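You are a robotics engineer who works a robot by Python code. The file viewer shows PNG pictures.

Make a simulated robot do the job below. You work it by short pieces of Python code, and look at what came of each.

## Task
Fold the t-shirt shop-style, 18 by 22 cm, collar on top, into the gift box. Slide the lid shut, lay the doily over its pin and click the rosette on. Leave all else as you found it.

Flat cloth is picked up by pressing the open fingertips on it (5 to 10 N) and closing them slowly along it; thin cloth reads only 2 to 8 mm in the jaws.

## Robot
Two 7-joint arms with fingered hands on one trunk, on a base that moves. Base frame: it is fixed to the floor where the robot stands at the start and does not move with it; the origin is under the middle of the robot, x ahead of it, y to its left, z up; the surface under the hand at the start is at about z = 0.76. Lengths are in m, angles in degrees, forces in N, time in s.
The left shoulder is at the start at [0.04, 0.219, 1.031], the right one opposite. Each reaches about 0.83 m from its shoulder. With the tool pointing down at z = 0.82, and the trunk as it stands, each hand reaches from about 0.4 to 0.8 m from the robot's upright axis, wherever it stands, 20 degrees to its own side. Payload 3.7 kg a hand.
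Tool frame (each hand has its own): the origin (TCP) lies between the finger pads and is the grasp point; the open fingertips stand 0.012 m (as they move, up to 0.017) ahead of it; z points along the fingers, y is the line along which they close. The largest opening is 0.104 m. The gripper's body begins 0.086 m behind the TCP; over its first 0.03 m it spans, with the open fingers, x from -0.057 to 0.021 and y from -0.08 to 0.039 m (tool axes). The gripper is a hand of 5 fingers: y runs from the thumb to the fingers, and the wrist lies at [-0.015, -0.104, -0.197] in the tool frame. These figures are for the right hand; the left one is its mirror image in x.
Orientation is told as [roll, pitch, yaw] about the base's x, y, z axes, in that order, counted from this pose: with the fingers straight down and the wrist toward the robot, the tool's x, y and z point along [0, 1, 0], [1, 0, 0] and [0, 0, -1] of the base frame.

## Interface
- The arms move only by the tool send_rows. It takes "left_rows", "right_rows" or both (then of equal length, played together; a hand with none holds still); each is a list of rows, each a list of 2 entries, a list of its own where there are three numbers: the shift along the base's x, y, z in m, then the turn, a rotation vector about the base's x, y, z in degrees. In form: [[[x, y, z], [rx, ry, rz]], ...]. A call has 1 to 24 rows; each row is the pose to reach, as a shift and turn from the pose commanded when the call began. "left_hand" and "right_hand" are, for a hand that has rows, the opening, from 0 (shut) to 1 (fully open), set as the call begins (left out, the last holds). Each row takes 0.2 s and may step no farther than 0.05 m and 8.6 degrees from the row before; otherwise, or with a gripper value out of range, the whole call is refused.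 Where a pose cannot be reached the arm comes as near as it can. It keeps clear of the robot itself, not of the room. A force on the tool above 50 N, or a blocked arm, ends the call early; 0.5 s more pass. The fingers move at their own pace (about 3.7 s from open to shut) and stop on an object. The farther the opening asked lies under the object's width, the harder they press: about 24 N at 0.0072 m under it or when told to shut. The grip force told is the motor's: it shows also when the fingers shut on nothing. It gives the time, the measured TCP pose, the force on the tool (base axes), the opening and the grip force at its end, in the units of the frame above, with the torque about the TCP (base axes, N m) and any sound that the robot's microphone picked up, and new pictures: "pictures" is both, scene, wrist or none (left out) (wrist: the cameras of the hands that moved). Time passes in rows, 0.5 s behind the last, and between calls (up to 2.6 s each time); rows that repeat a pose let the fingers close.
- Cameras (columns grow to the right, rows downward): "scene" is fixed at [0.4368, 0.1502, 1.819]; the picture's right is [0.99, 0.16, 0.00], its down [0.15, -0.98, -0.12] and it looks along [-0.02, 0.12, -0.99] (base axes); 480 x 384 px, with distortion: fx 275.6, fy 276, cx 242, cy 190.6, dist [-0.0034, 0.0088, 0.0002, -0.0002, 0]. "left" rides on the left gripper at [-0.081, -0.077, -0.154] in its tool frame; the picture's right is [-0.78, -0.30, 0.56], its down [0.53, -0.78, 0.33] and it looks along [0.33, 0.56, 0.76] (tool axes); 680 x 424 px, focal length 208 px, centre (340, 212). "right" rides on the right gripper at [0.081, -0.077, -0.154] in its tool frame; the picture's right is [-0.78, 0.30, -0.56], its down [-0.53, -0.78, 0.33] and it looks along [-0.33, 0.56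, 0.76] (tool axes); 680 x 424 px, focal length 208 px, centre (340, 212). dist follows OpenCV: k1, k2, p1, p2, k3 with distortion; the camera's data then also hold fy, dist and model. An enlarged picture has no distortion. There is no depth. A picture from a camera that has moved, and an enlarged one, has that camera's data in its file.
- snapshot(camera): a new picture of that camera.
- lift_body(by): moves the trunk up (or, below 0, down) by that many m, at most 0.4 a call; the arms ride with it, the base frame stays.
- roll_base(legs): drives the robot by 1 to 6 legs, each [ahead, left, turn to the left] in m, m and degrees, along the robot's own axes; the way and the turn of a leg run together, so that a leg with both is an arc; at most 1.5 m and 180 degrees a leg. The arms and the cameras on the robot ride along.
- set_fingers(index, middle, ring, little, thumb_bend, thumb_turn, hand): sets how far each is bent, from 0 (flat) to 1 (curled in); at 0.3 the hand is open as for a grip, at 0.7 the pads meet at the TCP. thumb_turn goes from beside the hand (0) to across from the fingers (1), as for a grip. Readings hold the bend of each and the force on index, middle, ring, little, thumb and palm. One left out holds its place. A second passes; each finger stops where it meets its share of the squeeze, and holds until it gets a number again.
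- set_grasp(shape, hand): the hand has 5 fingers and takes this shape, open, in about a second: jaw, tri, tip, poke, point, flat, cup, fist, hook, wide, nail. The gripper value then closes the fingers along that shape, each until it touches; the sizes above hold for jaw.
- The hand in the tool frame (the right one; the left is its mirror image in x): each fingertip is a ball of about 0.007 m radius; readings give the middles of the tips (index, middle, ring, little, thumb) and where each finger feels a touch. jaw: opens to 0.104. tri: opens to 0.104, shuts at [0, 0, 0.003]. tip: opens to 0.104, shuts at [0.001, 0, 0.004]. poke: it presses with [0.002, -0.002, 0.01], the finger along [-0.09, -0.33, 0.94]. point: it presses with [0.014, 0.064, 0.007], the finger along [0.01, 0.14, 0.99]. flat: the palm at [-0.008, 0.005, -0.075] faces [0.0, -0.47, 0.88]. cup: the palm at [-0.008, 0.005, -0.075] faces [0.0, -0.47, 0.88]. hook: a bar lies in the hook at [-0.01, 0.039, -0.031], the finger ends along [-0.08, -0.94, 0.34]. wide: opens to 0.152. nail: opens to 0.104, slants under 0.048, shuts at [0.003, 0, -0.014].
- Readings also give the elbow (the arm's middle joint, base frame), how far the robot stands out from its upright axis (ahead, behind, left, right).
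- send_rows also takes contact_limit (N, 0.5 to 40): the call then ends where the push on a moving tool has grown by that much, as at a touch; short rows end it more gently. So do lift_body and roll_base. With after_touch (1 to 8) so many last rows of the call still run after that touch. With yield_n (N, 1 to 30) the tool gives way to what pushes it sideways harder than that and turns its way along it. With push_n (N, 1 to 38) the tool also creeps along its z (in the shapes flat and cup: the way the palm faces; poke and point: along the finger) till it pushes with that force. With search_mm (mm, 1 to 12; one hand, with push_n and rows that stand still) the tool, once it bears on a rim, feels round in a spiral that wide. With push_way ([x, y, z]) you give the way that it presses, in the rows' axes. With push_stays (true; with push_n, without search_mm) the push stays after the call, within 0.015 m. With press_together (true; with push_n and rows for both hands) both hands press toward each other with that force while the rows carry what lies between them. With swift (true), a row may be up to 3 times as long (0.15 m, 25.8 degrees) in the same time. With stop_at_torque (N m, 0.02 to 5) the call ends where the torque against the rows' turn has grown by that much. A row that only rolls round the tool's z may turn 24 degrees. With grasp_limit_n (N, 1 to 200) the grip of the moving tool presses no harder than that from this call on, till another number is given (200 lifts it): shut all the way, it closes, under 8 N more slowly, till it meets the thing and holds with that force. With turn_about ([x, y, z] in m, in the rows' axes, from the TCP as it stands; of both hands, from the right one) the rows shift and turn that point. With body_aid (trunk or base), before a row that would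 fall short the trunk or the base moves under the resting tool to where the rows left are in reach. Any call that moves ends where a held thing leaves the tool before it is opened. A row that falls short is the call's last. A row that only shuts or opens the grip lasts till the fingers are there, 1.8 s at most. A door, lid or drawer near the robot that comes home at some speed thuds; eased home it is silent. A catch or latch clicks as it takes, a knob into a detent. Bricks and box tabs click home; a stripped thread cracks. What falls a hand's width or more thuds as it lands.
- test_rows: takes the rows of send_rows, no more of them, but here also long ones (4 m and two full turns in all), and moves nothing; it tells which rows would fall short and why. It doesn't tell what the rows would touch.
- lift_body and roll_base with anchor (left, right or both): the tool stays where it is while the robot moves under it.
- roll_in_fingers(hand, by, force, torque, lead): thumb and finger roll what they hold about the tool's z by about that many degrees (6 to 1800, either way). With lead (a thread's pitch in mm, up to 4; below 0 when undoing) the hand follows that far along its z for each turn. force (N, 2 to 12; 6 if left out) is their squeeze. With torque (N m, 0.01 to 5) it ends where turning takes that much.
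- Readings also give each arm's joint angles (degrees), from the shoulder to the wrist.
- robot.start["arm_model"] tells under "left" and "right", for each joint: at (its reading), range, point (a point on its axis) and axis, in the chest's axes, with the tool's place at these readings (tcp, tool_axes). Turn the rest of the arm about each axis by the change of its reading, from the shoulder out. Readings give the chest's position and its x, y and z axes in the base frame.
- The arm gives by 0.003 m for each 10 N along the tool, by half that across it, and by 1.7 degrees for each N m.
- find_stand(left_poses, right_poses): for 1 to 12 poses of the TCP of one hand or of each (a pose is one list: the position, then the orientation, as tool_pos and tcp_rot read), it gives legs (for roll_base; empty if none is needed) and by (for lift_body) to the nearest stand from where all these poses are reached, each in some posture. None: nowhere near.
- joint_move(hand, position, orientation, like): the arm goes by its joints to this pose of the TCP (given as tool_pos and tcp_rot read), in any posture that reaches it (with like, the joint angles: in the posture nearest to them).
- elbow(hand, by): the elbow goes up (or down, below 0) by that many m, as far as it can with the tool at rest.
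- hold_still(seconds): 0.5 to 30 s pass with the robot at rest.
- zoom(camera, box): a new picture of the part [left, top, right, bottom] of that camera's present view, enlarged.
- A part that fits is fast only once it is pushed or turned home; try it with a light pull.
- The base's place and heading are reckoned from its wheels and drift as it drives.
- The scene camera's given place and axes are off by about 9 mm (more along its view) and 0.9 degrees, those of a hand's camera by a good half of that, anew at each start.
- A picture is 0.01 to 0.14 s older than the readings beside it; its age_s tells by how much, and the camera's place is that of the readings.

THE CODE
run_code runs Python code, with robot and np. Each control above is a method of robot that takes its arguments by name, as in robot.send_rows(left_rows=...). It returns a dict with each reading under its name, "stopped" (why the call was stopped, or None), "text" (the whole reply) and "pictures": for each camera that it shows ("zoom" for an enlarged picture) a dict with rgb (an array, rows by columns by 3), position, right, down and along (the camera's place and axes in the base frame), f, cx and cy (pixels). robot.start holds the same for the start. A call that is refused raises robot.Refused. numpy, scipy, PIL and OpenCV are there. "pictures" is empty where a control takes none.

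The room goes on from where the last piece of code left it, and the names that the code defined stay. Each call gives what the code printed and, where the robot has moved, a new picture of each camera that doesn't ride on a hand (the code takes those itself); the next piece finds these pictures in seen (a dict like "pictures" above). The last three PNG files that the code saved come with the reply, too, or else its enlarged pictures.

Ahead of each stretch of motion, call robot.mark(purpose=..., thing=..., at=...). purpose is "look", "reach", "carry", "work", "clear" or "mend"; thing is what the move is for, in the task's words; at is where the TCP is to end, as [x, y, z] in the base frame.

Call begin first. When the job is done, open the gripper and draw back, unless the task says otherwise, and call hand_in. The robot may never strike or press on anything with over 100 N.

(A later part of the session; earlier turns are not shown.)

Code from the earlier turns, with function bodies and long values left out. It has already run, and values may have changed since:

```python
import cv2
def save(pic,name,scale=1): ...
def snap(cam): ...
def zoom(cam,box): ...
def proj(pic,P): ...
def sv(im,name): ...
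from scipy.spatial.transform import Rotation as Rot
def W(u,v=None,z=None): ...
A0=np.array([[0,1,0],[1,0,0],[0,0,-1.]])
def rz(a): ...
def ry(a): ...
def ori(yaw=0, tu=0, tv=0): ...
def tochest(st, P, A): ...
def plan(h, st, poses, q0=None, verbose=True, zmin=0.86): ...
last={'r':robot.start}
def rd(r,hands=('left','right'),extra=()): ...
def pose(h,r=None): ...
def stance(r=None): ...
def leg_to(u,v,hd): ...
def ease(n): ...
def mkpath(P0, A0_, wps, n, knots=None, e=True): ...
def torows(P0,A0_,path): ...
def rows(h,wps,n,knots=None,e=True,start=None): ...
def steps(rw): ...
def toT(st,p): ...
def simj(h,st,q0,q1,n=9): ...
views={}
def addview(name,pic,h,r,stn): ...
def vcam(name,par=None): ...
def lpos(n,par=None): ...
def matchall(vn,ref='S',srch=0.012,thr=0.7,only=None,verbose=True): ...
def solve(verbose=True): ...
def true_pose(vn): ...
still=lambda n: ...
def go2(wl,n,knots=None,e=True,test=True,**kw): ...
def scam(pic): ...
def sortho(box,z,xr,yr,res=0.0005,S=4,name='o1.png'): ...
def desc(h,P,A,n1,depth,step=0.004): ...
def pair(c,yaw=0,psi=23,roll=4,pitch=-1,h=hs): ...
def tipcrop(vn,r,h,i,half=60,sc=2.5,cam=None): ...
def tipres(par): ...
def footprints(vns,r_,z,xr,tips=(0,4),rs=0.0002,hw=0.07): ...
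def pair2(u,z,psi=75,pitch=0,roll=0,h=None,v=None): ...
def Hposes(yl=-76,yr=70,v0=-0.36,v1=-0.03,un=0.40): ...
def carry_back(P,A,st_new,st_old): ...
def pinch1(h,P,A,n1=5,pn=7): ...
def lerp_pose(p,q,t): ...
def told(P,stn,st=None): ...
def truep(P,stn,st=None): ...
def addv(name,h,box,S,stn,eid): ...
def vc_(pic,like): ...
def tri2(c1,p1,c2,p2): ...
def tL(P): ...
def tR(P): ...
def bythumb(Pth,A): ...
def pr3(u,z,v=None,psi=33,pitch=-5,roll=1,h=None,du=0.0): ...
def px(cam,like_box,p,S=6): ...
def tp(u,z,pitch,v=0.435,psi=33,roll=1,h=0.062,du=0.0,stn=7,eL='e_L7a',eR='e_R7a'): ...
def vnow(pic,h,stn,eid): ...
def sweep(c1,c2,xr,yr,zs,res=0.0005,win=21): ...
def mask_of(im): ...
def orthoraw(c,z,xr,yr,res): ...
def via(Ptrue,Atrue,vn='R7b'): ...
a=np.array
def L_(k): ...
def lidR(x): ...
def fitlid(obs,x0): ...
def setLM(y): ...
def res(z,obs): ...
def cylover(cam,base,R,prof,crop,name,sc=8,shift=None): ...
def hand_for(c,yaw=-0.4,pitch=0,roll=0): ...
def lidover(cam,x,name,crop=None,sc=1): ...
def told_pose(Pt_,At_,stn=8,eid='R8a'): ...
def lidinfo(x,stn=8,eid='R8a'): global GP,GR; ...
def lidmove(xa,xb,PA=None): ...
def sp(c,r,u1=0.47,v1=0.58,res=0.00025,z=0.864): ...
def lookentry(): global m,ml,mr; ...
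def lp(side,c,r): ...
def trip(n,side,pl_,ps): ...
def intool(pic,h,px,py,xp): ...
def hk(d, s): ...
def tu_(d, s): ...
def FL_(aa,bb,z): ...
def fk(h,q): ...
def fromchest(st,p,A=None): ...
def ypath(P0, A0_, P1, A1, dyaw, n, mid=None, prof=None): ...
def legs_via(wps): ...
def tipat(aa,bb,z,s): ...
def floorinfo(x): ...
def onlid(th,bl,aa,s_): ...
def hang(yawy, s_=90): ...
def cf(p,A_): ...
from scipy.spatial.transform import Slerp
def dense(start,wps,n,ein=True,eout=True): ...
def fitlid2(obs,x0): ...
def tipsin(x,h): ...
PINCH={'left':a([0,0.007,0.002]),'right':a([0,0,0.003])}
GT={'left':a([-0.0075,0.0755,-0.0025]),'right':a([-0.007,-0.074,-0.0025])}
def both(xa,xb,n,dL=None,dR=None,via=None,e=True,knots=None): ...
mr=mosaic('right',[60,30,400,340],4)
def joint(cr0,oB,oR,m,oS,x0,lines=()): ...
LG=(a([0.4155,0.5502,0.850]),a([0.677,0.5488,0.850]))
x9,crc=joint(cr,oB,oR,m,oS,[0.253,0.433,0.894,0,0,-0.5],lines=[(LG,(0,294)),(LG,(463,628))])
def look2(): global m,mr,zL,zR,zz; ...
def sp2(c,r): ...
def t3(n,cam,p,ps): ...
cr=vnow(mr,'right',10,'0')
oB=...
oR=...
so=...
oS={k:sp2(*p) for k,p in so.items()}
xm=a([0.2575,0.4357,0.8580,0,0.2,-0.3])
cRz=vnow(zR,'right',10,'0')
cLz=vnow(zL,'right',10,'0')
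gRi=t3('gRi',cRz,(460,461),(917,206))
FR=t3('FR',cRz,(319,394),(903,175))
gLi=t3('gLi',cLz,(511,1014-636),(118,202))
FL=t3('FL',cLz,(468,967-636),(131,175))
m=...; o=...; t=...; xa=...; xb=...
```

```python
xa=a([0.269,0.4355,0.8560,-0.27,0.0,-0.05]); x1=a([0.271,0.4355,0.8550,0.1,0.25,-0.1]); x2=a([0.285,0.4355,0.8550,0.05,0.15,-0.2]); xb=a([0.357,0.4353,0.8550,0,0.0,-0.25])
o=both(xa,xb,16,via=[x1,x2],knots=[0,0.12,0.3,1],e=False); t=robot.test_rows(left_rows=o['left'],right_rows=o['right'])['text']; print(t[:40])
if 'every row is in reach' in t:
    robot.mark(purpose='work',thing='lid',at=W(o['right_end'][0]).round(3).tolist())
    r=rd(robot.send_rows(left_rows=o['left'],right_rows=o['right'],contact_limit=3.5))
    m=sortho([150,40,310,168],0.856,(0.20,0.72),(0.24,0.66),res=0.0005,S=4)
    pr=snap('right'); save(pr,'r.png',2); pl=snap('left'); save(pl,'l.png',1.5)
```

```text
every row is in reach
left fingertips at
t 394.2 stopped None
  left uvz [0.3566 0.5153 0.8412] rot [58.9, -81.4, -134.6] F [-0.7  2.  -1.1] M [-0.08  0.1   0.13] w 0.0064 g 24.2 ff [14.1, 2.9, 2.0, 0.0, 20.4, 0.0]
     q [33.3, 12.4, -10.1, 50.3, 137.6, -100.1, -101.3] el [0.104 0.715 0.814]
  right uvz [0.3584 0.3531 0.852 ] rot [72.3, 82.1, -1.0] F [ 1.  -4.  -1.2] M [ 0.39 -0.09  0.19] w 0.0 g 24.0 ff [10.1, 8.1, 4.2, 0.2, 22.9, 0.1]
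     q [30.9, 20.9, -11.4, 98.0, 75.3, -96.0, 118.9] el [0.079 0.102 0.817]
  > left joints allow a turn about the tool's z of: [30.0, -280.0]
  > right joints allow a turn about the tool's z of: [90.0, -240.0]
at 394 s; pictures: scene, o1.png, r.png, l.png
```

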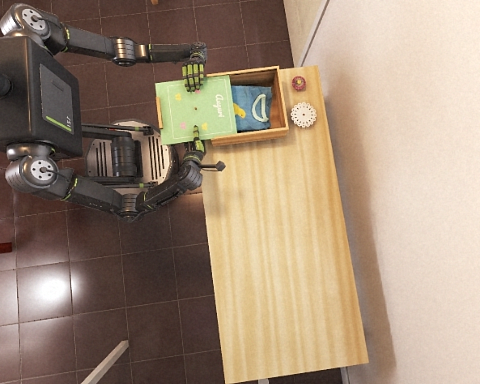

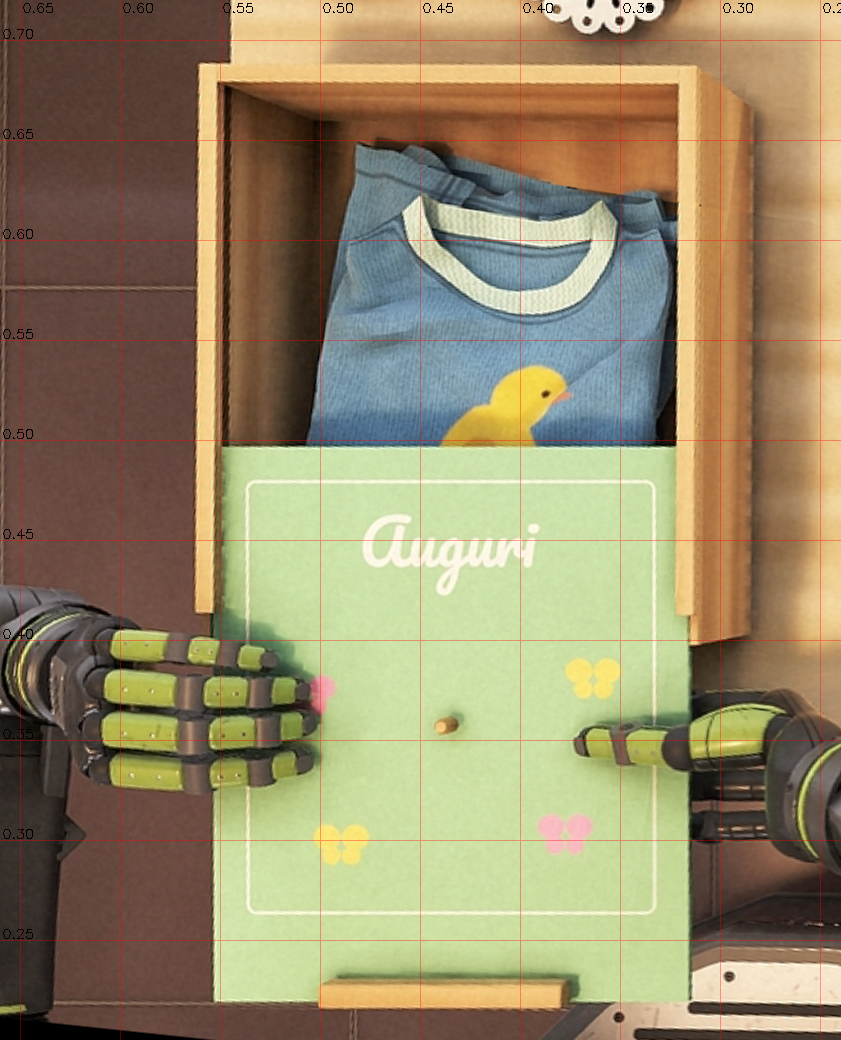

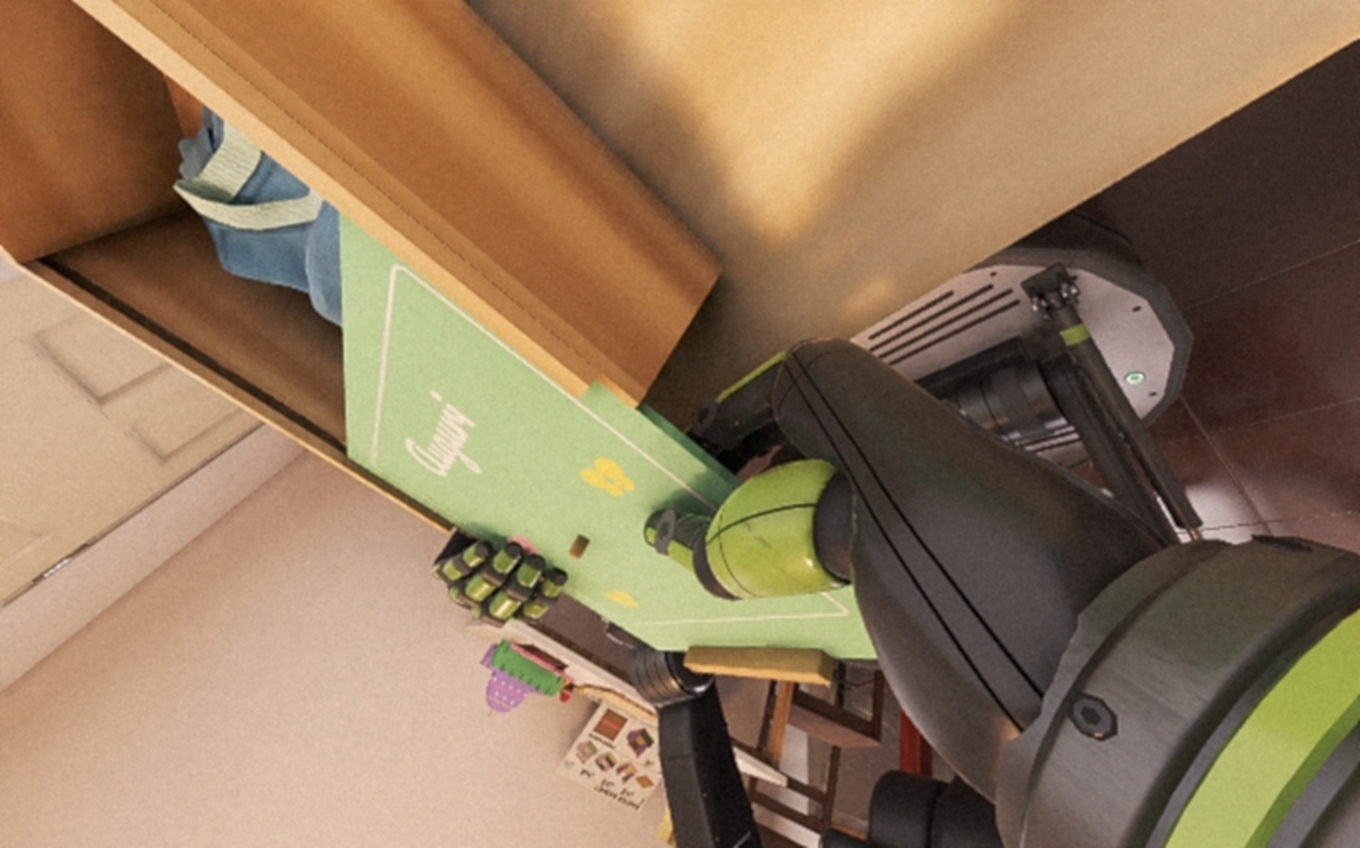

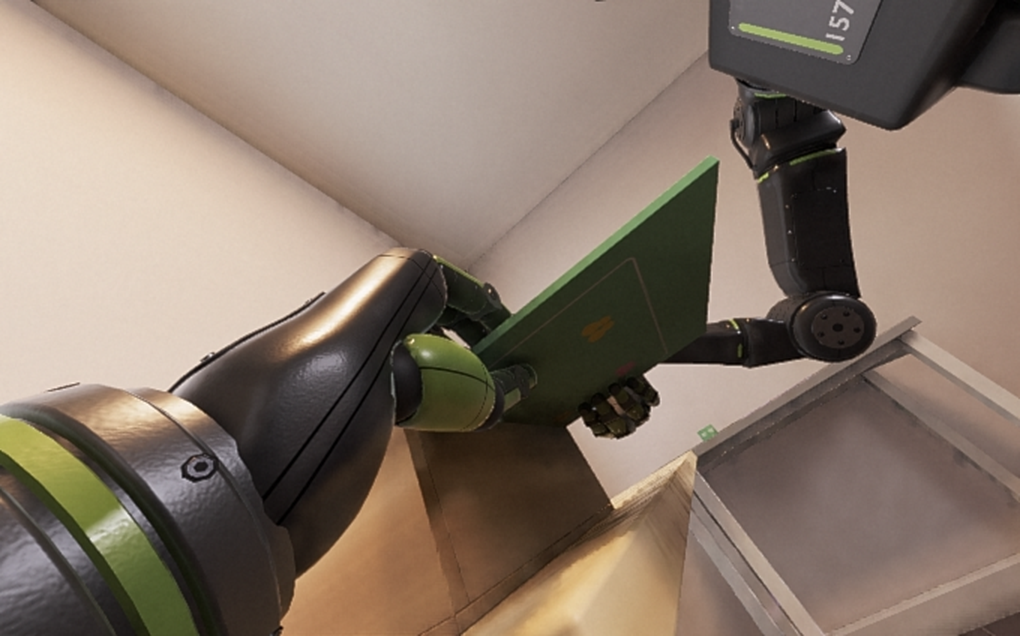

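```python
st=stance(); PL,AL=pose('left'); PR,AR=pose('right')
# told offset of the right hand: lid centre true 0.3575,0.435 ; pinch at lid (-0.007,-0.074,-0.0025)
offR=PR+AR@PINCH['right']-(a([0.3575,0.435,0.855])+GT['right']); print('told-true R',offR)
THB=a([0,-0.0255,0.003])   # thumb centre at opening 0.35
def pushpose(ub,yaw=25,pit=-10,dz=0):
    A_=rz(yaw)@ry(pit)@A0; return a([ub-0.0075,0.435,0.860+dz])+offR*[1,1,0.5]-A_@THB,A_
for yaw in (0,25,45):
    print(yaw); o=plan('right',st,[pushpose(u,yaw) for u in(0.20,0.30,0.40)],zmin=0.8)
Rw=[(PR+[0,-0.065,0.003],AR),(a([0.33,0.27,0.925]),None),pushpose(0.195,25,-10,0.045),pushpose(0.200,25,-10,0)]
Rw[1]=(Rw[1][0],Slerp([0,1],Rot.from_matrix(a([AR,Rw[2][1]])))(0.25).as_matrix())
print(np.degrees(Rot.from_matrix(Rw[2][1]@AR.T).magnitude()))
pr_=dense((PR,AR),Rw,24); o=plan('right',st,pr_[3::4],q0=a(last['r']['right_joint angles']),zmin=0.8)
Lready=(a([0.335,0.675,0.97]),ori(-35,0,0))
Lw=[(PL+[0,0.07,0.003],AL),Lready]
pl_=dense((PL,AL),Lw,24); o=plan('left',st,pl_[3::4],q0=a(last['r']['left_joint angles']),zmin=0.7)
```

```text
told-true R [ 0.0079 -0.0049 -0.0006]
0
r [0.225 0.43  0.867] [  98   12 -100  135   50 -104  121] mg 8 el [0.22 0.16 1.1 ] wr_ch [ 0.21 -0.02 -0.02]
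r [0.325 0.43  0.867] [ 95  19 -98 119  45 -92 102] mg 23 el [0.22 0.13 1.08] wr_ch [ 0.31 -0.01 -0.02]
r [0.425 0.43  0.867] [ 94  17 -98  99  45 -78  89] mg 37 el [0.22 0.13 1.08] wr_ch [ 0.41 -0.01 -0.02]
25
r [0.223 0.441 0.867] [  68   23  -76  140   32 -101   74] mg 4 el [0.19 0.1  0.95] wr_ch [ 0.23 -0.06 -0.02]
r [0.323 0.441 0.867] [ 70  26 -73 122  36 -84  62] mg 22 el [0.19 0.09 0.97] wr_ch [ 0.33 -0.06 -0.02]
r [0.423 0.441 0.867] [ 73  23 -72 100  41 -71  49] mg 43 el [0.2  0.1  0.98] wr_ch [ 0.43 -0.06 -0.02]
45
r [0.218 0.448 0.867] [ 63  30 -69 138  41 -83  52] mg 5 el [0.17 0.07 0.94] wr_ch [ 0.26 -0.09 -0.02]
r [0.318 0.448 0.867] [ 66  30 -67 119  49 -70  37] mg 25 el [0.17 0.07 0.95] wr_ch [ 0.36 -0.09 -0.02]
r [0.418 0.448 0.867] [ 70  25 -67  96  57 -61  21] mg 47 el [0.19 0.09 0.97] wr_ch [ 0.46 -0.09 -0.02]
133.54080962804963
r [0.356 0.281 0.864] [ 49  53 -46  95 107 -72 107] mg 43 el [ 0.07 -0.04  0.94] wr_ch [ 0.46 -0.33 -0.08]
r [0.328 0.27  0.925] [ 64  58 -52 104 103 -78  95] mg 37 el [ 0.08 -0.05  0.99] wr_ch [ 0.44 -0.32  0.02]
r [0.29  0.31  0.924] [ 70  56 -56 118  88 -79  90] mg 25 el [ 0.09 -0.04  1.  ] wr_ch [ 0.38 -0.25  0.04]
r [0.248 0.381 0.922] [ 76  42 -63 132  69 -87  93] mg 11 el [0.15 0.01 1.01] wr_ch [ 0.31 -0.15  0.05]
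r [0.22  0.435 0.915] [ 83  26 -75 138  52 -96  89] mg 5 el [0.2  0.09 1.03] wr_ch [ 0.24 -0.07  0.04]
r [0.223 0.441 0.867] [ 82  25 -88 140  37 -92  86] mg 4 el [0.2  0.09 1.02] wr_ch [ 0.23 -0.06 -0.02]
l [0.357 0.587 0.845] [  37   24  -23   45  153 -104 -104] mg 10 el [0.11 0.77 0.84] wr_ch [ 0.51  0.36 -0.3 ]
l [0.355 0.621 0.856] [ 24  30  -3  72 133 -86 -83] mg 29 el [0.05 0.81 0.82] wr_ch [ 0.46  0.42 -0.23]
l [0.352 0.647 0.876] [ 18  41  -1  91 121 -70 -62] mg 42 el [0.01 0.86 0.84] wr_ch [ 0.42  0.43 -0.14]
l [0.347 0.664 0.904] [ 21  51  -1 106 101 -67 -32] mg 38 el [0.01 0.89 0.88] wr_ch [ 0.39  0.41 -0.04]
l [0.341 0.673 0.94 ] [ 42  61 -18 113  88 -74  -4] mg 30 el [0.04 0.92 0.96] wr_ch [0.38 0.36 0.05]
l [0.335 0.675 0.97 ] [ 68  62 -41 113  84 -85  11] mg 30 el [0.08 0.92 1.02] wr_ch [0.38 0.32 0.11]
at 394 s; pictures: none, as the robot has not moved
```

```python
THB=a([0,-0.034,0.003])
def pushpose(ub,yaw=12,pit=-8,dz=0):
    A_=rz(yaw)@ry(pit)@A0; return a([ub-0.0075,0.435,0.863+dz])+offR*[1,1,0.5]-A_@THB,A_
Rw=[(PR+[0,-0.07,0.003],AR),(a([0.335,0.265,0.93]),None),pushpose(0.207,dz=0.055)]
Rw[1]=(Rw[1][0],Slerp([0,1],Rot.from_matrix(a([AR,Rw[2][1]])))(0.25).as_matrix())
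pr_=[(PR,AR)]*2+dense((PR,AR),Rw,22); pl_=[(PL,AL)]*2+dense((PL,AL),Lw,22)
rr=torows(PR,AR,pr_); lr=torows(PL,AL,pl_); print(steps(rr),steps(lr))
t=robot.test_rows(left_rows=lr,right_rows=rr)['text']; print(t)
for p,A_ in pr_[2::2]:
    pts=p+a([[0.006,0.034,0.004],[-0.042,0.036,-0.012],[-0.011,0.055,-0.035],[-0.045,0.045,-0.07],[0.02,0.045,-0.07],[0,-0.034,0.003]])@A_.T
    print(np.round(p,3),'low',np.round(pts[pts[:,2].argmin()],3),'vmax %.3f'%pts[:,1].max())
```

```text
(np.float64(0.027), np.float64(7.1)) (np.float64(0.027), np.float64(6.0))
every row is in reach
left fingertips at the last pose, as now bent (base frame): [[0.135, 0.731, 0.966], [0.14, 0.749, 0.967], [0.142, 0.765, 0.97], [0.15, 0.778, 0.983], [0.123, 0.742, 0.968]]
right fingertips at the last pose, as now bent (base frame): [[0.103, 0.498, 0.923], [0.11, 0.483, 0.922], [0.117, 0.466, 0.926], [0.123, 0.452, 0.938], [0.093, 0.484, 0.921]]
[0.358 0.339 0.852] low [0.354 0.302 0.798] vmax 0.344
[0.358 0.286 0.854] low [0.354 0.249 0.8  ] vmax 0.290
[0.352 0.271 0.884] low [0.361 0.228 0.835] vmax 0.279
[0.339 0.265 0.926] low [0.32  0.233 0.884] vmax 0.276
[0.326 0.267 0.93 ] low [0.319 0.227 0.89 ] vmax 0.278
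[0.314 0.277 0.93 ] low [0.318 0.231 0.896] vmax 0.288
[0.3   0.294 0.93 ] low [0.315 0.246 0.904] vmax 0.304
[0.286 0.32  0.929] low [0.311 0.272 0.913] vmax 0.326
[0.271 0.353 0.928] low [0.304 0.358 0.922] vmax 0.358
[0.255 0.395 0.927] low [0.221 0.392 0.923] vmax 0.408
[0.243 0.429 0.926] low [0.21  0.423 0.919] vmax 0.454
at 394 s; pictures: scene
```

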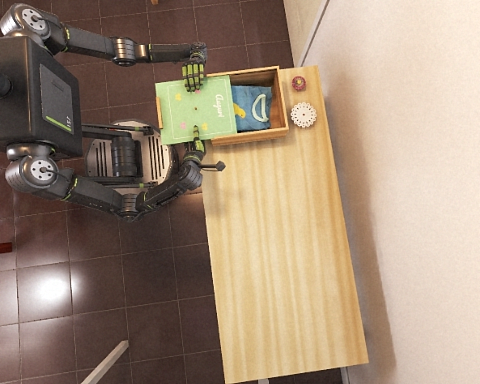

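```python
robot.mark(purpose='reach',thing='lid',at=W(Rw[-1][0]).round(3).tolist())
r=rd(robot.send_rows(left_rows=lr,right_rows=rr,left_hand=0.5,right_hand=0.5),extra=('fingertips',))
m=sortho([150,40,310,168],0.856,(0.16,0.72),(0.24,0.66),res=0.0005,S=4)
pr=snap('right'); save(pr,'r.png',2); pl=snap('left'); save(pl,'l.png',1.5)
```

```text
t 401.1 stopped None
  left uvz [0.3351 0.6743 0.9691] rot [0.1, 0.2, -18.4] F [-0.3 -0.1  0.2] M [ 0.02 -0.05  0.02] w 0.052 g 0.0 ff [0.0, 0.0, 0.0, 0.0, 0.0, 0.1]
     q [64.6, 58.2, -35.3, 113.3, 81.5, -89.0, 11.4] el [0.086 0.914 1.   ]
     fingertips [[-0.0061, 0.0322, 0.0047], [0.0112, 0.0327, 0.0044], [0.0279, 0.0336, 0.0], [0.0422, 0.0351, -0.0128], [-0.0001, -0.0338, 0.0028]]
  right uvz [0.238  0.4383 0.9248] rot [-0.1, -8.0, 29.1] F [ 0.2 -0.5 -0.4] M [ 0.05 -0.03  0.05] w 0.0513 g 0.0 ff [0.0, 0.1, 0.0, 0.1, 0.0, 0.1]
     q [93.6, 19.9, -82.3, 134.4, 53.7, -101.4, 95.8] el [0.214 0.121 1.083]
     fingertips [[0.0067, 0.0331, 0.0039], [-0.0111, 0.0328, 0.0041], [-0.0272, 0.033, 0.0013], [-0.0426, 0.0346, -0.0128], [-0.0003, -0.0343, 0.0036]]
  > left joints allow a turn about the tool's z of: [170.0, -170.0]
  > right joints allow a turn about the tool's z of: [80.0, -250.0]
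at 401 s; pictures: scene, o1.png, r.png, l.png
```

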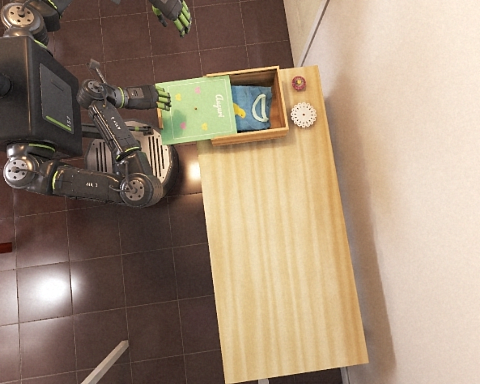

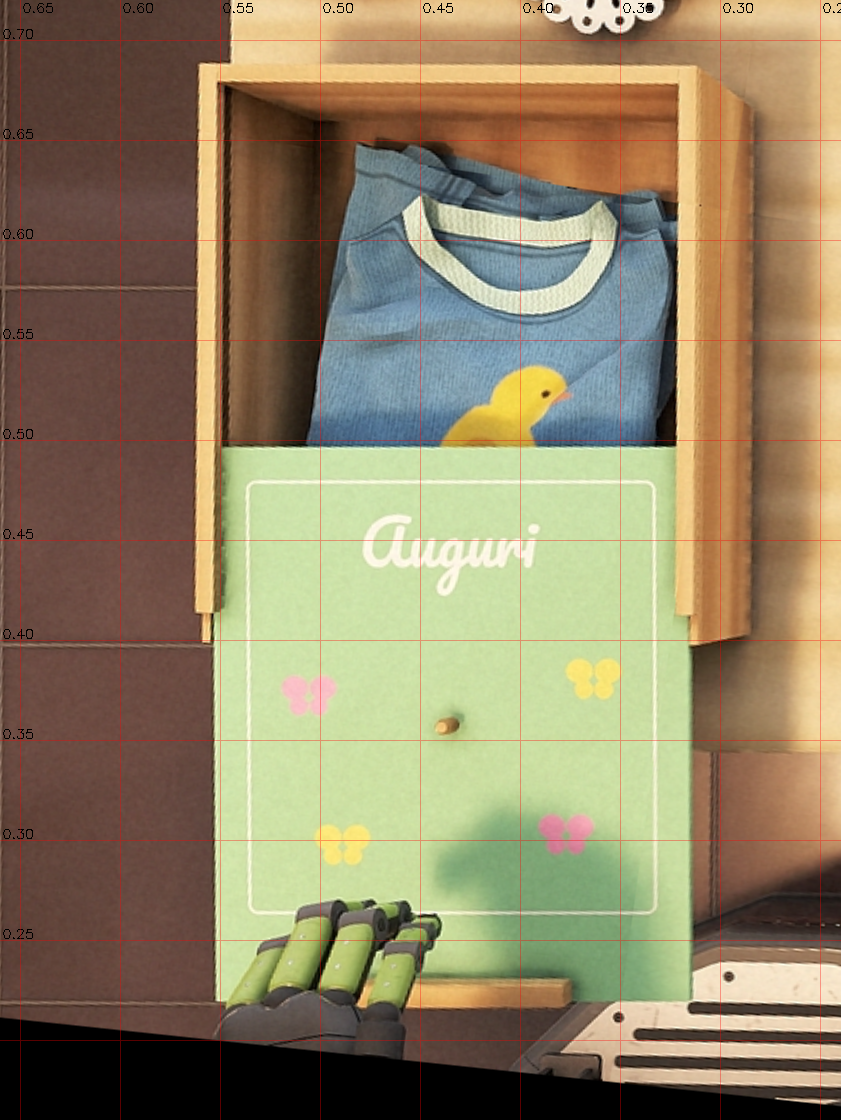

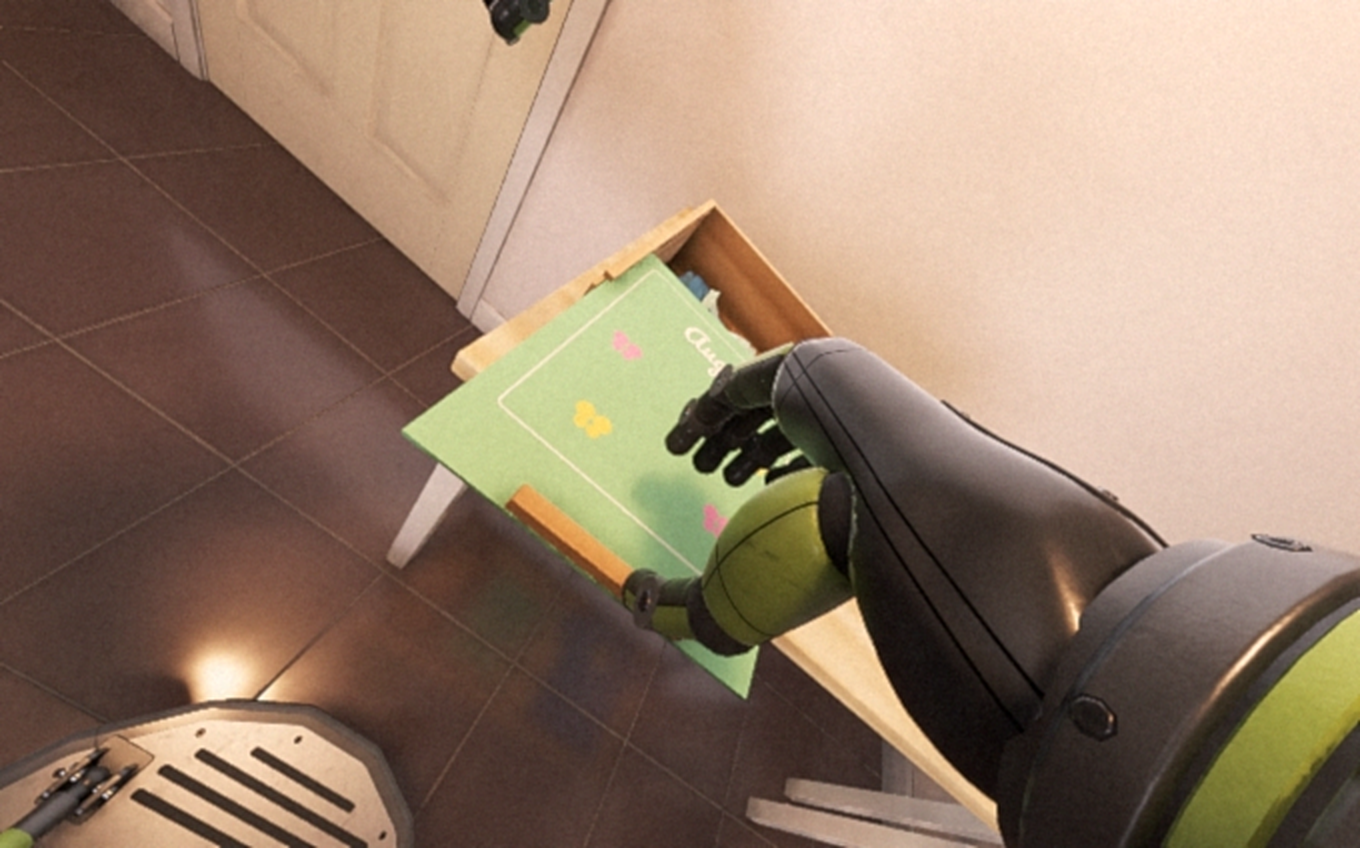

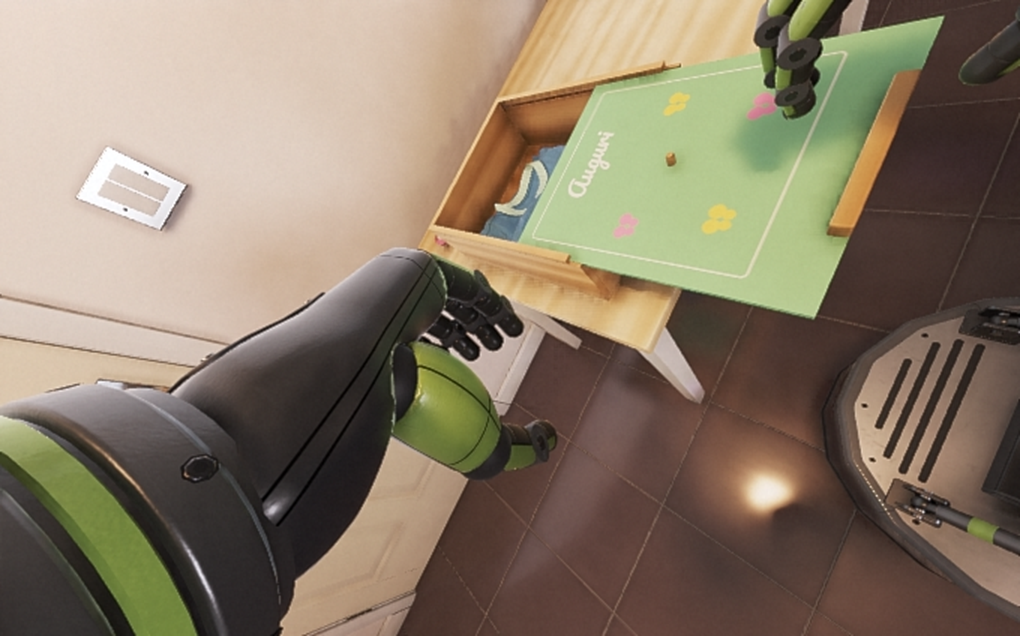

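```python
cr=vnow(pr,'right',10,'0')
h2=lambda p:((p[0]+.5)/2-.5,(p[1]+.5)/2-.5)
oR={k:h2(p) for k,p in dict(NL=(403,430),NR=(748,697),fNL=(501,401),fFL=(654,269),bYL=(592,419),bPL=(626,345)).items()}
xq,f=fitlid2([(cr,oR,1,0)],[0.36,0.43,0.855,0,0,0]); print(np.round(xq,4),np.round(f,1)); tipsin(xq,'right')
```

```text
[0.3631 0.4334 0.8537 1.2235 0.3077 1.4481] [ 1.   0.1  0.   0.4 -1.  -0.3 -0.1 -0.4 -0.1 -0.1 -0.1  0.2]
right TCP in lid [-0.1253  0.0095  0.0702] [[-0.0938, 0.0223, 0.0708], [-0.0907, 0.0047, 0.071], [-0.088, -0.011, 0.0742], [-0.0856, -0.0259, 0.0887], [-0.1581, 0.0028, 0.0618]]
  axes [[-0.185, 0.982, -0.024], [0.972, 0.187, 0.14], [0.142, 0.003, -0.99]]
at 401 s; pictures: none, as the robot has not moved
```

```python
PR,AR=pose('right')
wp=[(PR+[0.001,-0.002,-0.047],AR),(PR+[0.014,-0.002,-0.0545],AR),(PR+[0.172,-0.001,-0.053],AR)]
rr=rows('right',wp,20,knots=[0,0.25,0.36,1]); print(steps(rr)); t=robot.test_rows(right_rows=rr)['text']; print(t[:40])
if 'every row is in reach' in t:
    robot.mark(purpose='work',thing='lid',at=W(PR+[0.194,0,-0.053]).round(3).tolist())
    r=rd(robot.send_rows(right_rows=rr),hands=('right',))
    if r['stopped'] is None:
        r=rd(robot.send_rows(right_rows=[[W(0.003*(i+1),0,0).tolist(),[0,0,0]] for i in range(10)],contact_limit=3),hands=('right',))
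    m=sortho([180,40,340,168],0.856,(0.34,0.86),(0.24,0.66),res=0.0005,S=4)
    pl=snap('left'); save(pl,'l.png',1.5)
```

```text
(np.float64(0.015), np.float64(0.0))
every row is in reach
right fingertips a
t 405.5 stopped None
  right uvz [0.4105 0.4372 0.8719] rot [0.1, -8.1, 29.1] F [-0.5 -0.6 -0.2] M [ 0.04 -0.02  0.04] w 0.0517 g 0.1 ff [0.0, 0.0, 0.0, 0.0, 0.7, 0.0]
     q [87.8, 22.1, -88.8, 102.4, 45.3, -74.7, 73.2] el [0.211 0.109 1.051]
  > right joints allow a turn about the tool's z of: [140.0, -150.0]
t 408.1 stopped stopped in row 10 (right hand): the force on the tool changed by as much as was asked; the commanded pose now lies on the row's line, as far along as the tool got
  right uvz [0.4351 0.4381 0.8736] rot [0.1, -8.1, 29.0] F [-4.  -0.2 -0.7] M [ 0.03 -0.02  0.01] w 0.0536 g 0.1 ff [0.0, 0.0, 0.0, 0.1, 4.0, 0.1]
     q [89.0, 20.7, -90.2, 96.3, 47.2, -70.7, 70.5] el [0.213 0.117 1.057]
  > right joints allow a turn about the tool's z of: [120.0, -130.0]
  > stopped in row 10 (right hand): the force on the tool changed by as much as was asked; the commanded pose now lies on the row's line, as far along as the tool got
at 408 s; pictures: scene, o1.png, l.png
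```

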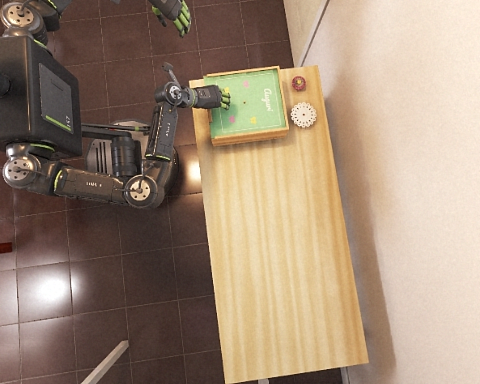

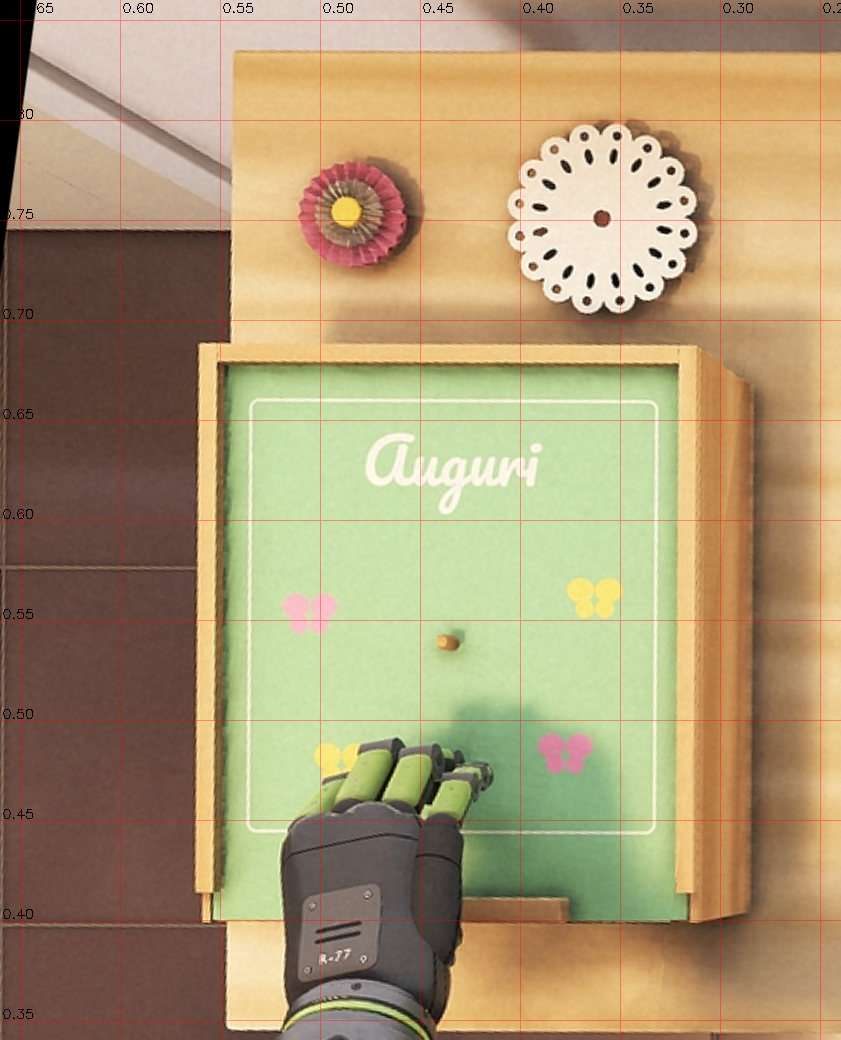

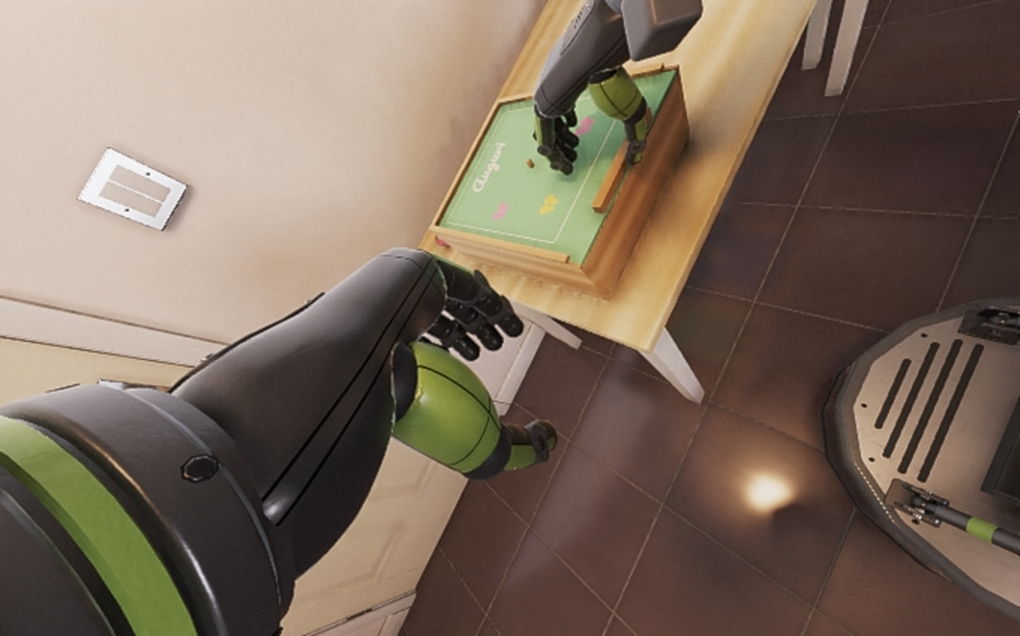

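```python
m=sortho([280,65,330,140],0.775,(0.68,0.86),(0.31,0.58),res=0.00025,S=6)
z_=zoom('left',[265,135,325,175]); save(z_,'l.png',1.6)
print([k for k in views])
cand=[]
for k,V in views.items():
    if V['h'] is None: continue
    c=vcam(k); 
    for nm,p in (('doily',[0.772,0.39,0.775]),('ros',[0.775,0.525,0.775])):
        d=a(p)-c['position']; px=proj(c,p); H,W_=c['rgb'].shape[:2]
        if d@c['along']>0.05 and 0<px[0]<W_ and 0<px[1]<H: cand.append((k,nm,round(float(np.linalg.norm(d)),2),round(float(c['f']/(d@c['along']))),px.round().tolist(),np.round(c['position'],2).tolist()))
for c in cand: print(c)
```

```text
['S', 'L0', 'R0', 'L1', 'R1', 'L2', 'R2', 'L3', 'R3', 'R4', 'L4', 'L6', 'R6', 'R7', 'L7', 'L8', 'R8', 'S8', 'L9', 'R9', 'R4a', 'R4b', 'R4c', 'R5a', 'L5a', 'R6a', 'L6a', 'R6b', 'L6b', 'R7a', 'L7a', 'R7b', 'L7b', 'R8a']
('L0', 'doily', 0.57, 1476, [231.0, 745.0], [0.34, 0.31, 1.14])
('L0', 'ros', 0.61, 1418, [108.0, 888.0], [0.34, 0.31, 1.14])
('L1', 'doily', 0.5, 1799, [533.0, 1155.0], [0.51, 0.17, 1.14])
('L1', 'ros', 0.57, 1758, [396.0, 1338.0], [0.51, 0.17, 1.14])
('R2', 'doily', 0.82, 1144, [1026.0, 581.0], [0.3, -0.21, 1.08])
('R2', 'ros', 0.93, 1048, [1020.0, 483.0], [0.3, -0.21, 1.08])
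('R3', 'doily', 0.79, 1305, [1218.0, 564.0], [0.3, -0.21, 0.96])
('R3', 'ros', 0.9, 1173, [1201.0, 464.0], [0.3, -0.21, 0.96])
('R4', 'doily', 0.83, 1323, [741.0, 143.0], [0.35, -0.27, 1.05])
('R4', 'ros', 0.94, 1249, [705.0, 23.0], [0.35, -0.27, 1.05])
('L6', 'doily', 0.57, 1528, [239.0, 463.0], [0.52, 0.46, 1.28])
('L6', 'ros', 0.57, 1520, [115.0, 627.0], [0.52, 0.46, 1.28])
('R6', 'doily', 0.56, 1533, [1180.0, 552.0], [0.52, 0.4, 1.28])
('R6', 'ros', 0.58, 1537, [1057.0, 384.0], [0.52, 0.4, 1.28])
('R7', 'doily', 0.76, 1977, [264.0, 243.0], [0.68, -0.18, 1.27])
('R7', 'ros', 0.87, 1983, [105.0, 23.0], [0.68, -0.18, 1.27])
('R4a', 'doily', 0.6, 1234, [975.0, 235.0], [0.57, -0.12, 1.02])
('R4a', 'ros', 0.72, 1104, [978.0, 143.0], [0.57, -0.12, 1.02])
('R4b', 'doily', 0.7, 1186, [708.0, 93.0], [0.69, -0.27, 1.0])
('R4b', 'ros', 0.83, 1052, [726.0, 33.0], [0.69, -0.27, 1.0])
('R6a', 'doily', 0.78, 1799, [818.0, 86.0], [0.24, -0.14, 1.0])
('R6b', 'doily', 0.83, 1585, [985.0, 340.0], [0.31, -0.13, 1.23])
('R6b', 'ros', 0.92, 1573, [883.0, 160.0], [0.31, -0.13, 1.23])
('L6b', 'doily', 0.79, 1643, [282.0, 855.0], [0.31, -0.05, 1.23])
('L6b', 'ros', 0.87, 1652, [168.0, 1052.0], [0.31, -0.05, 1.23])
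('R7a', 'doily', 0.62, 1689, [972.0, 359.0], [0.35, 0.4, 1.23])
('R7a', 'ros', 0.63, 1673, [864.0, 161.0], [0.35, 0.4, 1.23])
('L7a', 'doily', 0.63, 1669, [86.0, 553.0], [0.35, 0.48, 1.23])
('R7b', 'doily', 0.51, 2246, [1087.0, 97.0], [0.34, 0.24, 1.01])
('L7b', 'doily', 0.6, 1881, [182.0, 625.0], [0.34, 0.65, 1.1])
('L7b', 'ros', 0.56, 1900, [62.0, 847.0], [0.34, 0.65, 1.1])
at 408 s; pictures: o1.png, l.png
```

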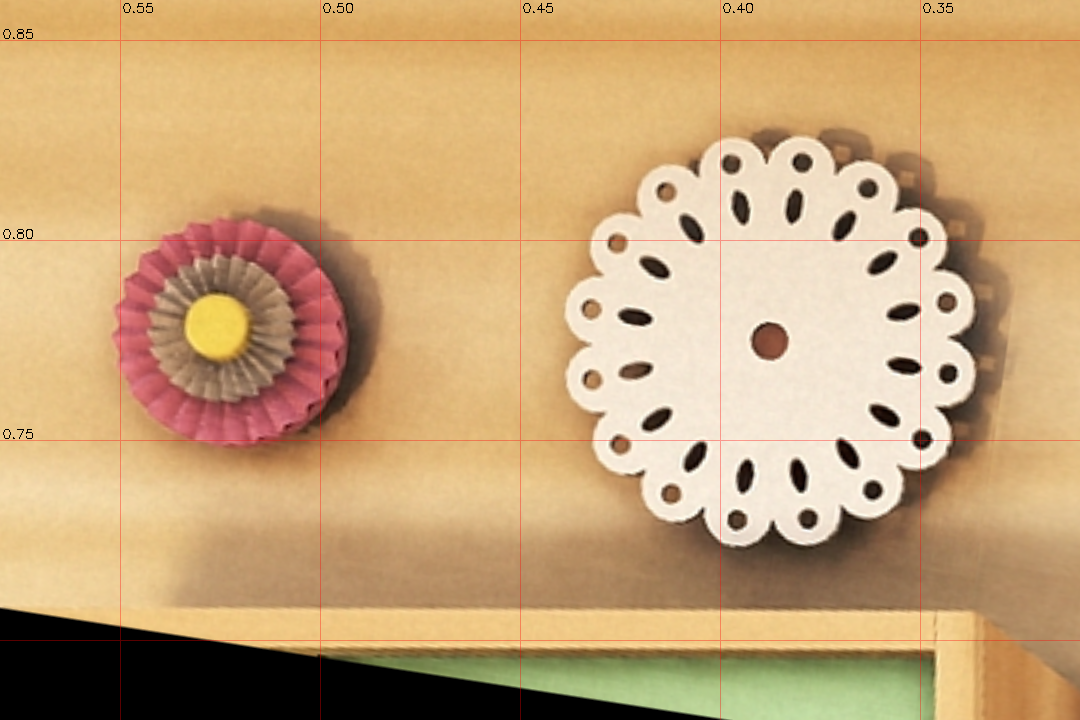

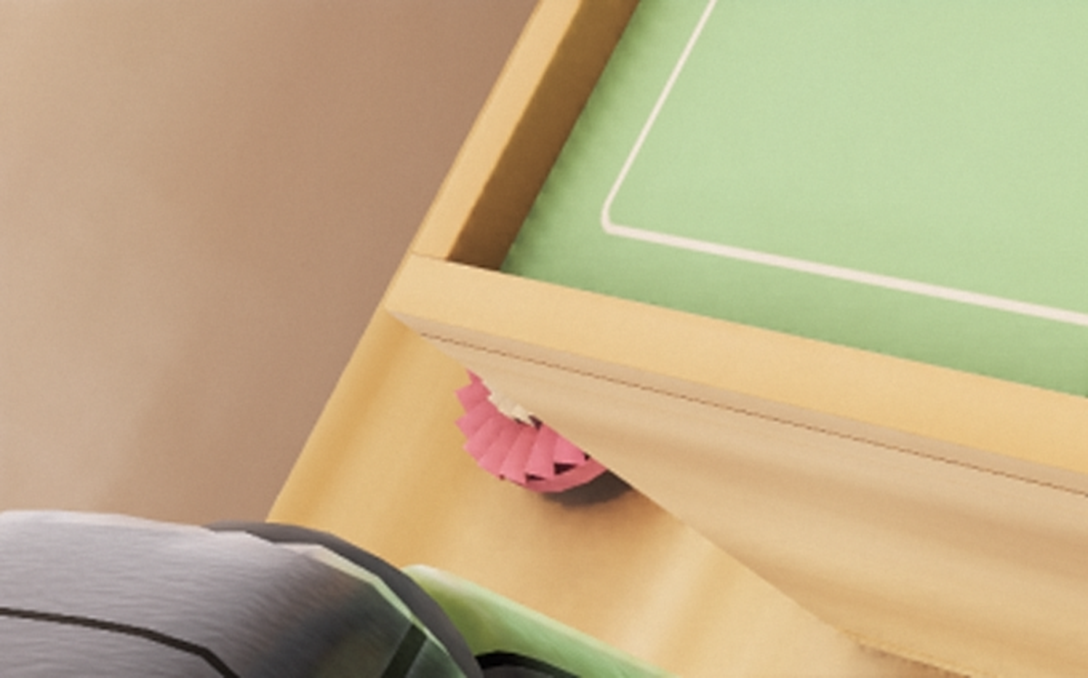

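```python
tiles=[]
for k,nm in [('R4a','doily'),('R4b','doily'),('R7','doily'),('L1','doily'),('L6','doily'),('R4a','ros'),('R4b','ros'),('L1','ros'),('L6','ros'),('R6','ros'),('R3','doily'),('L7b','ros')]:
    c=vcam(k); p=a({'doily':[0.772,0.39,0.775],'ros':[0.775,0.525,0.775]}[nm])
    # re-render as an upright view centred on the thing
    d=p-c['position']; D=np.linalg.norm(d); al=d/D; rt=np.cross(al,[0,0,1]); rt/=np.linalg.norm(rt); dn=np.cross(al,rt)
    hw=0.07 if nm=='doily' else 0.045
    X,Y=np.meshgrid(np.linspace(-hw,hw,400),np.linspace(-hw*0.8,hw*0.8,320))
    Pp=d+X[...,None]*rt+Y[...,None]*dn; z=Pp@c['along']
    im=cv2.remap(c['rgb'],(c['cx']+c['f']*(Pp@c['right'])/z).astype(np.float32),(c['cy']+c['f']*(Pp@c['down'])/z).astype(np.float32),cv2.INTER_CUBIC)
    cv2.putText(im,'%s el%d'%(k,np.degrees(np.arcsin(-al[2]))),(4,16),0,0.55,(0,0,255),1); tiles.append(im)
sv(np.vstack([np.hstack(tiles[i:i+4]) for i in (0,4,8)]),'r.png')
```

```text
at 408 s; pictures: r.png
```

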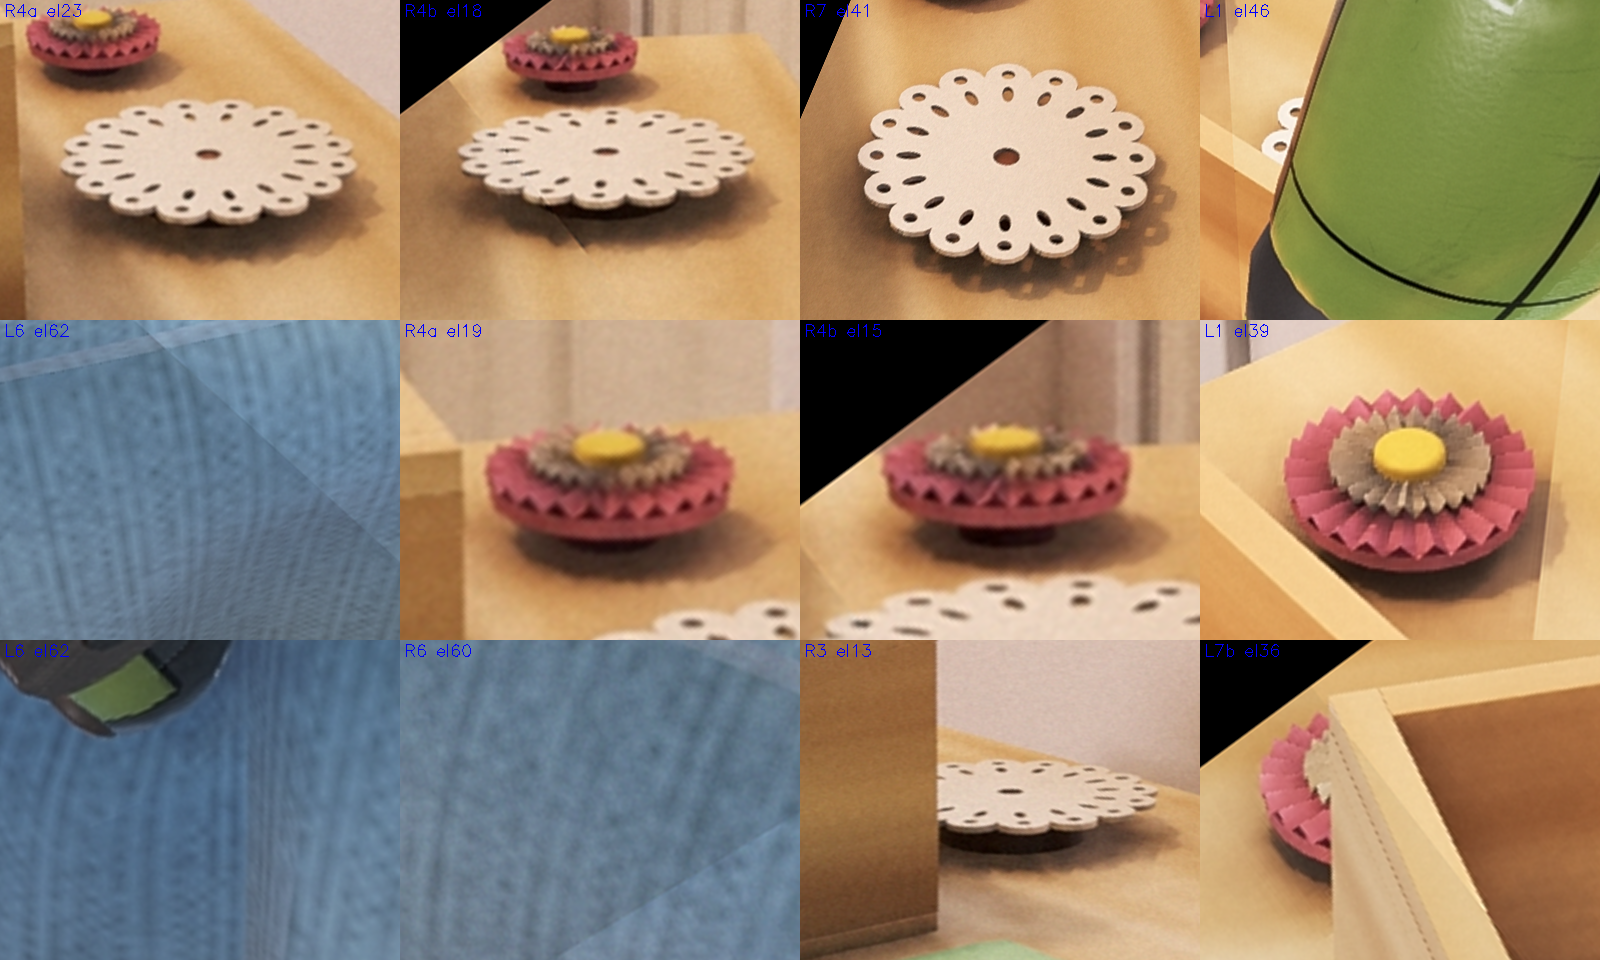

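```python
st=stance(); stD=(0.157,0.327,5.0,st[3])
gD=(a([0.783,0.382,0.92]),ori(52,0,0))
pc,Ac=tochest(stD,*gD); Pn,An=fromchest(st,pc,Ac); print(Pn)
o=plan('right',stD,[gD,(a([0.783,0.382,0.778]),ori(52,0,0)),(a([0.66,0.40,0.92]),ori(45,0,0)),(a([0.547,0.43,0.865]),ori(40,0,0))],zmin=0.86)
o=plan('left',stD,[(a([0.783,0.517,0.90]),ori(-45,0,0)),(a([0.783,0.517,0.775]),ori(-45,0,0)),(a([0.547,0.43,0.87]),ori(-45,0,0))],zmin=0.86)
PR,AR=pose('right')
rr=rows('right',[(PR+[-0.007,0,0.006],AR),(PR+[0.0,0,0.04],Slerp([0,1],Rot.from_matrix(a([AR,An])))(0.25).as_matrix()),(Pn,An)],11,knots=[0,0.2,0.5,1]); print(steps(rr))
t=robot.test_rows(right_rows=rr)['text']; print(t[:60])
lg,tr=legs_via([stD[:3]]); print(lg,[round(float(np.hypot(p[0]-0.367,p[1]-0.53)),3) for p in tr[6:]])
```

```text
[0.5029 0.4273 0.92  ]
r [0.783 0.382 0.92 ] [ 89  14 -76  60  83 -65  -2] mg 36 el [0.53 0.08 1.06] wr_ch [ 0.57 -0.09  0.06]
r [0.783 0.382 0.778] [ 75  13 -78  58  76 -52  -4] mg 36 el [0.52 0.08 0.98] wr_ch [ 0.57 -0.09 -0.09]
r [0.66 0.4  0.92] [ 89  22 -79  96  69 -71  36] mg 44 el [0.52 0.04 1.06] wr_ch [ 0.44 -0.05  0.06]
r [0.547 0.43  0.865] [ 84  17 -84 116  53 -80  65] mg 27 el [0.53 0.06 1.03] wr_ch [ 0.32 -0.    0.  ]
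l [0.783 0.517 0.9  ] [ 83  28 -68  61  88 -69 -21] mg 46 el [0.45 0.7  1.04] wr_ch [0.58 0.22 0.04]
l [0.783 0.517 0.775] [ 68  26 -62  58  80 -60 -27] mg 48 el [0.44 0.69 0.96] wr_ch [ 0.58  0.22 -0.09]
l [0.547 0.43  0.87 ] [ 63  43 -58 127  65 -78  26] mg 16 el [0.38 0.77 0.96] wr_ch [0.34 0.16 0.01]
(np.float64(0.016), np.float64(5.3))
every row is in reach
right fingertips at the last pose, as 
[[0.27916302462510606, -0.11731559476238498, 5.75]] [0.363, 0.343, 0.325, 0.307, 0.292]
at 408 s; pictures: scene
```

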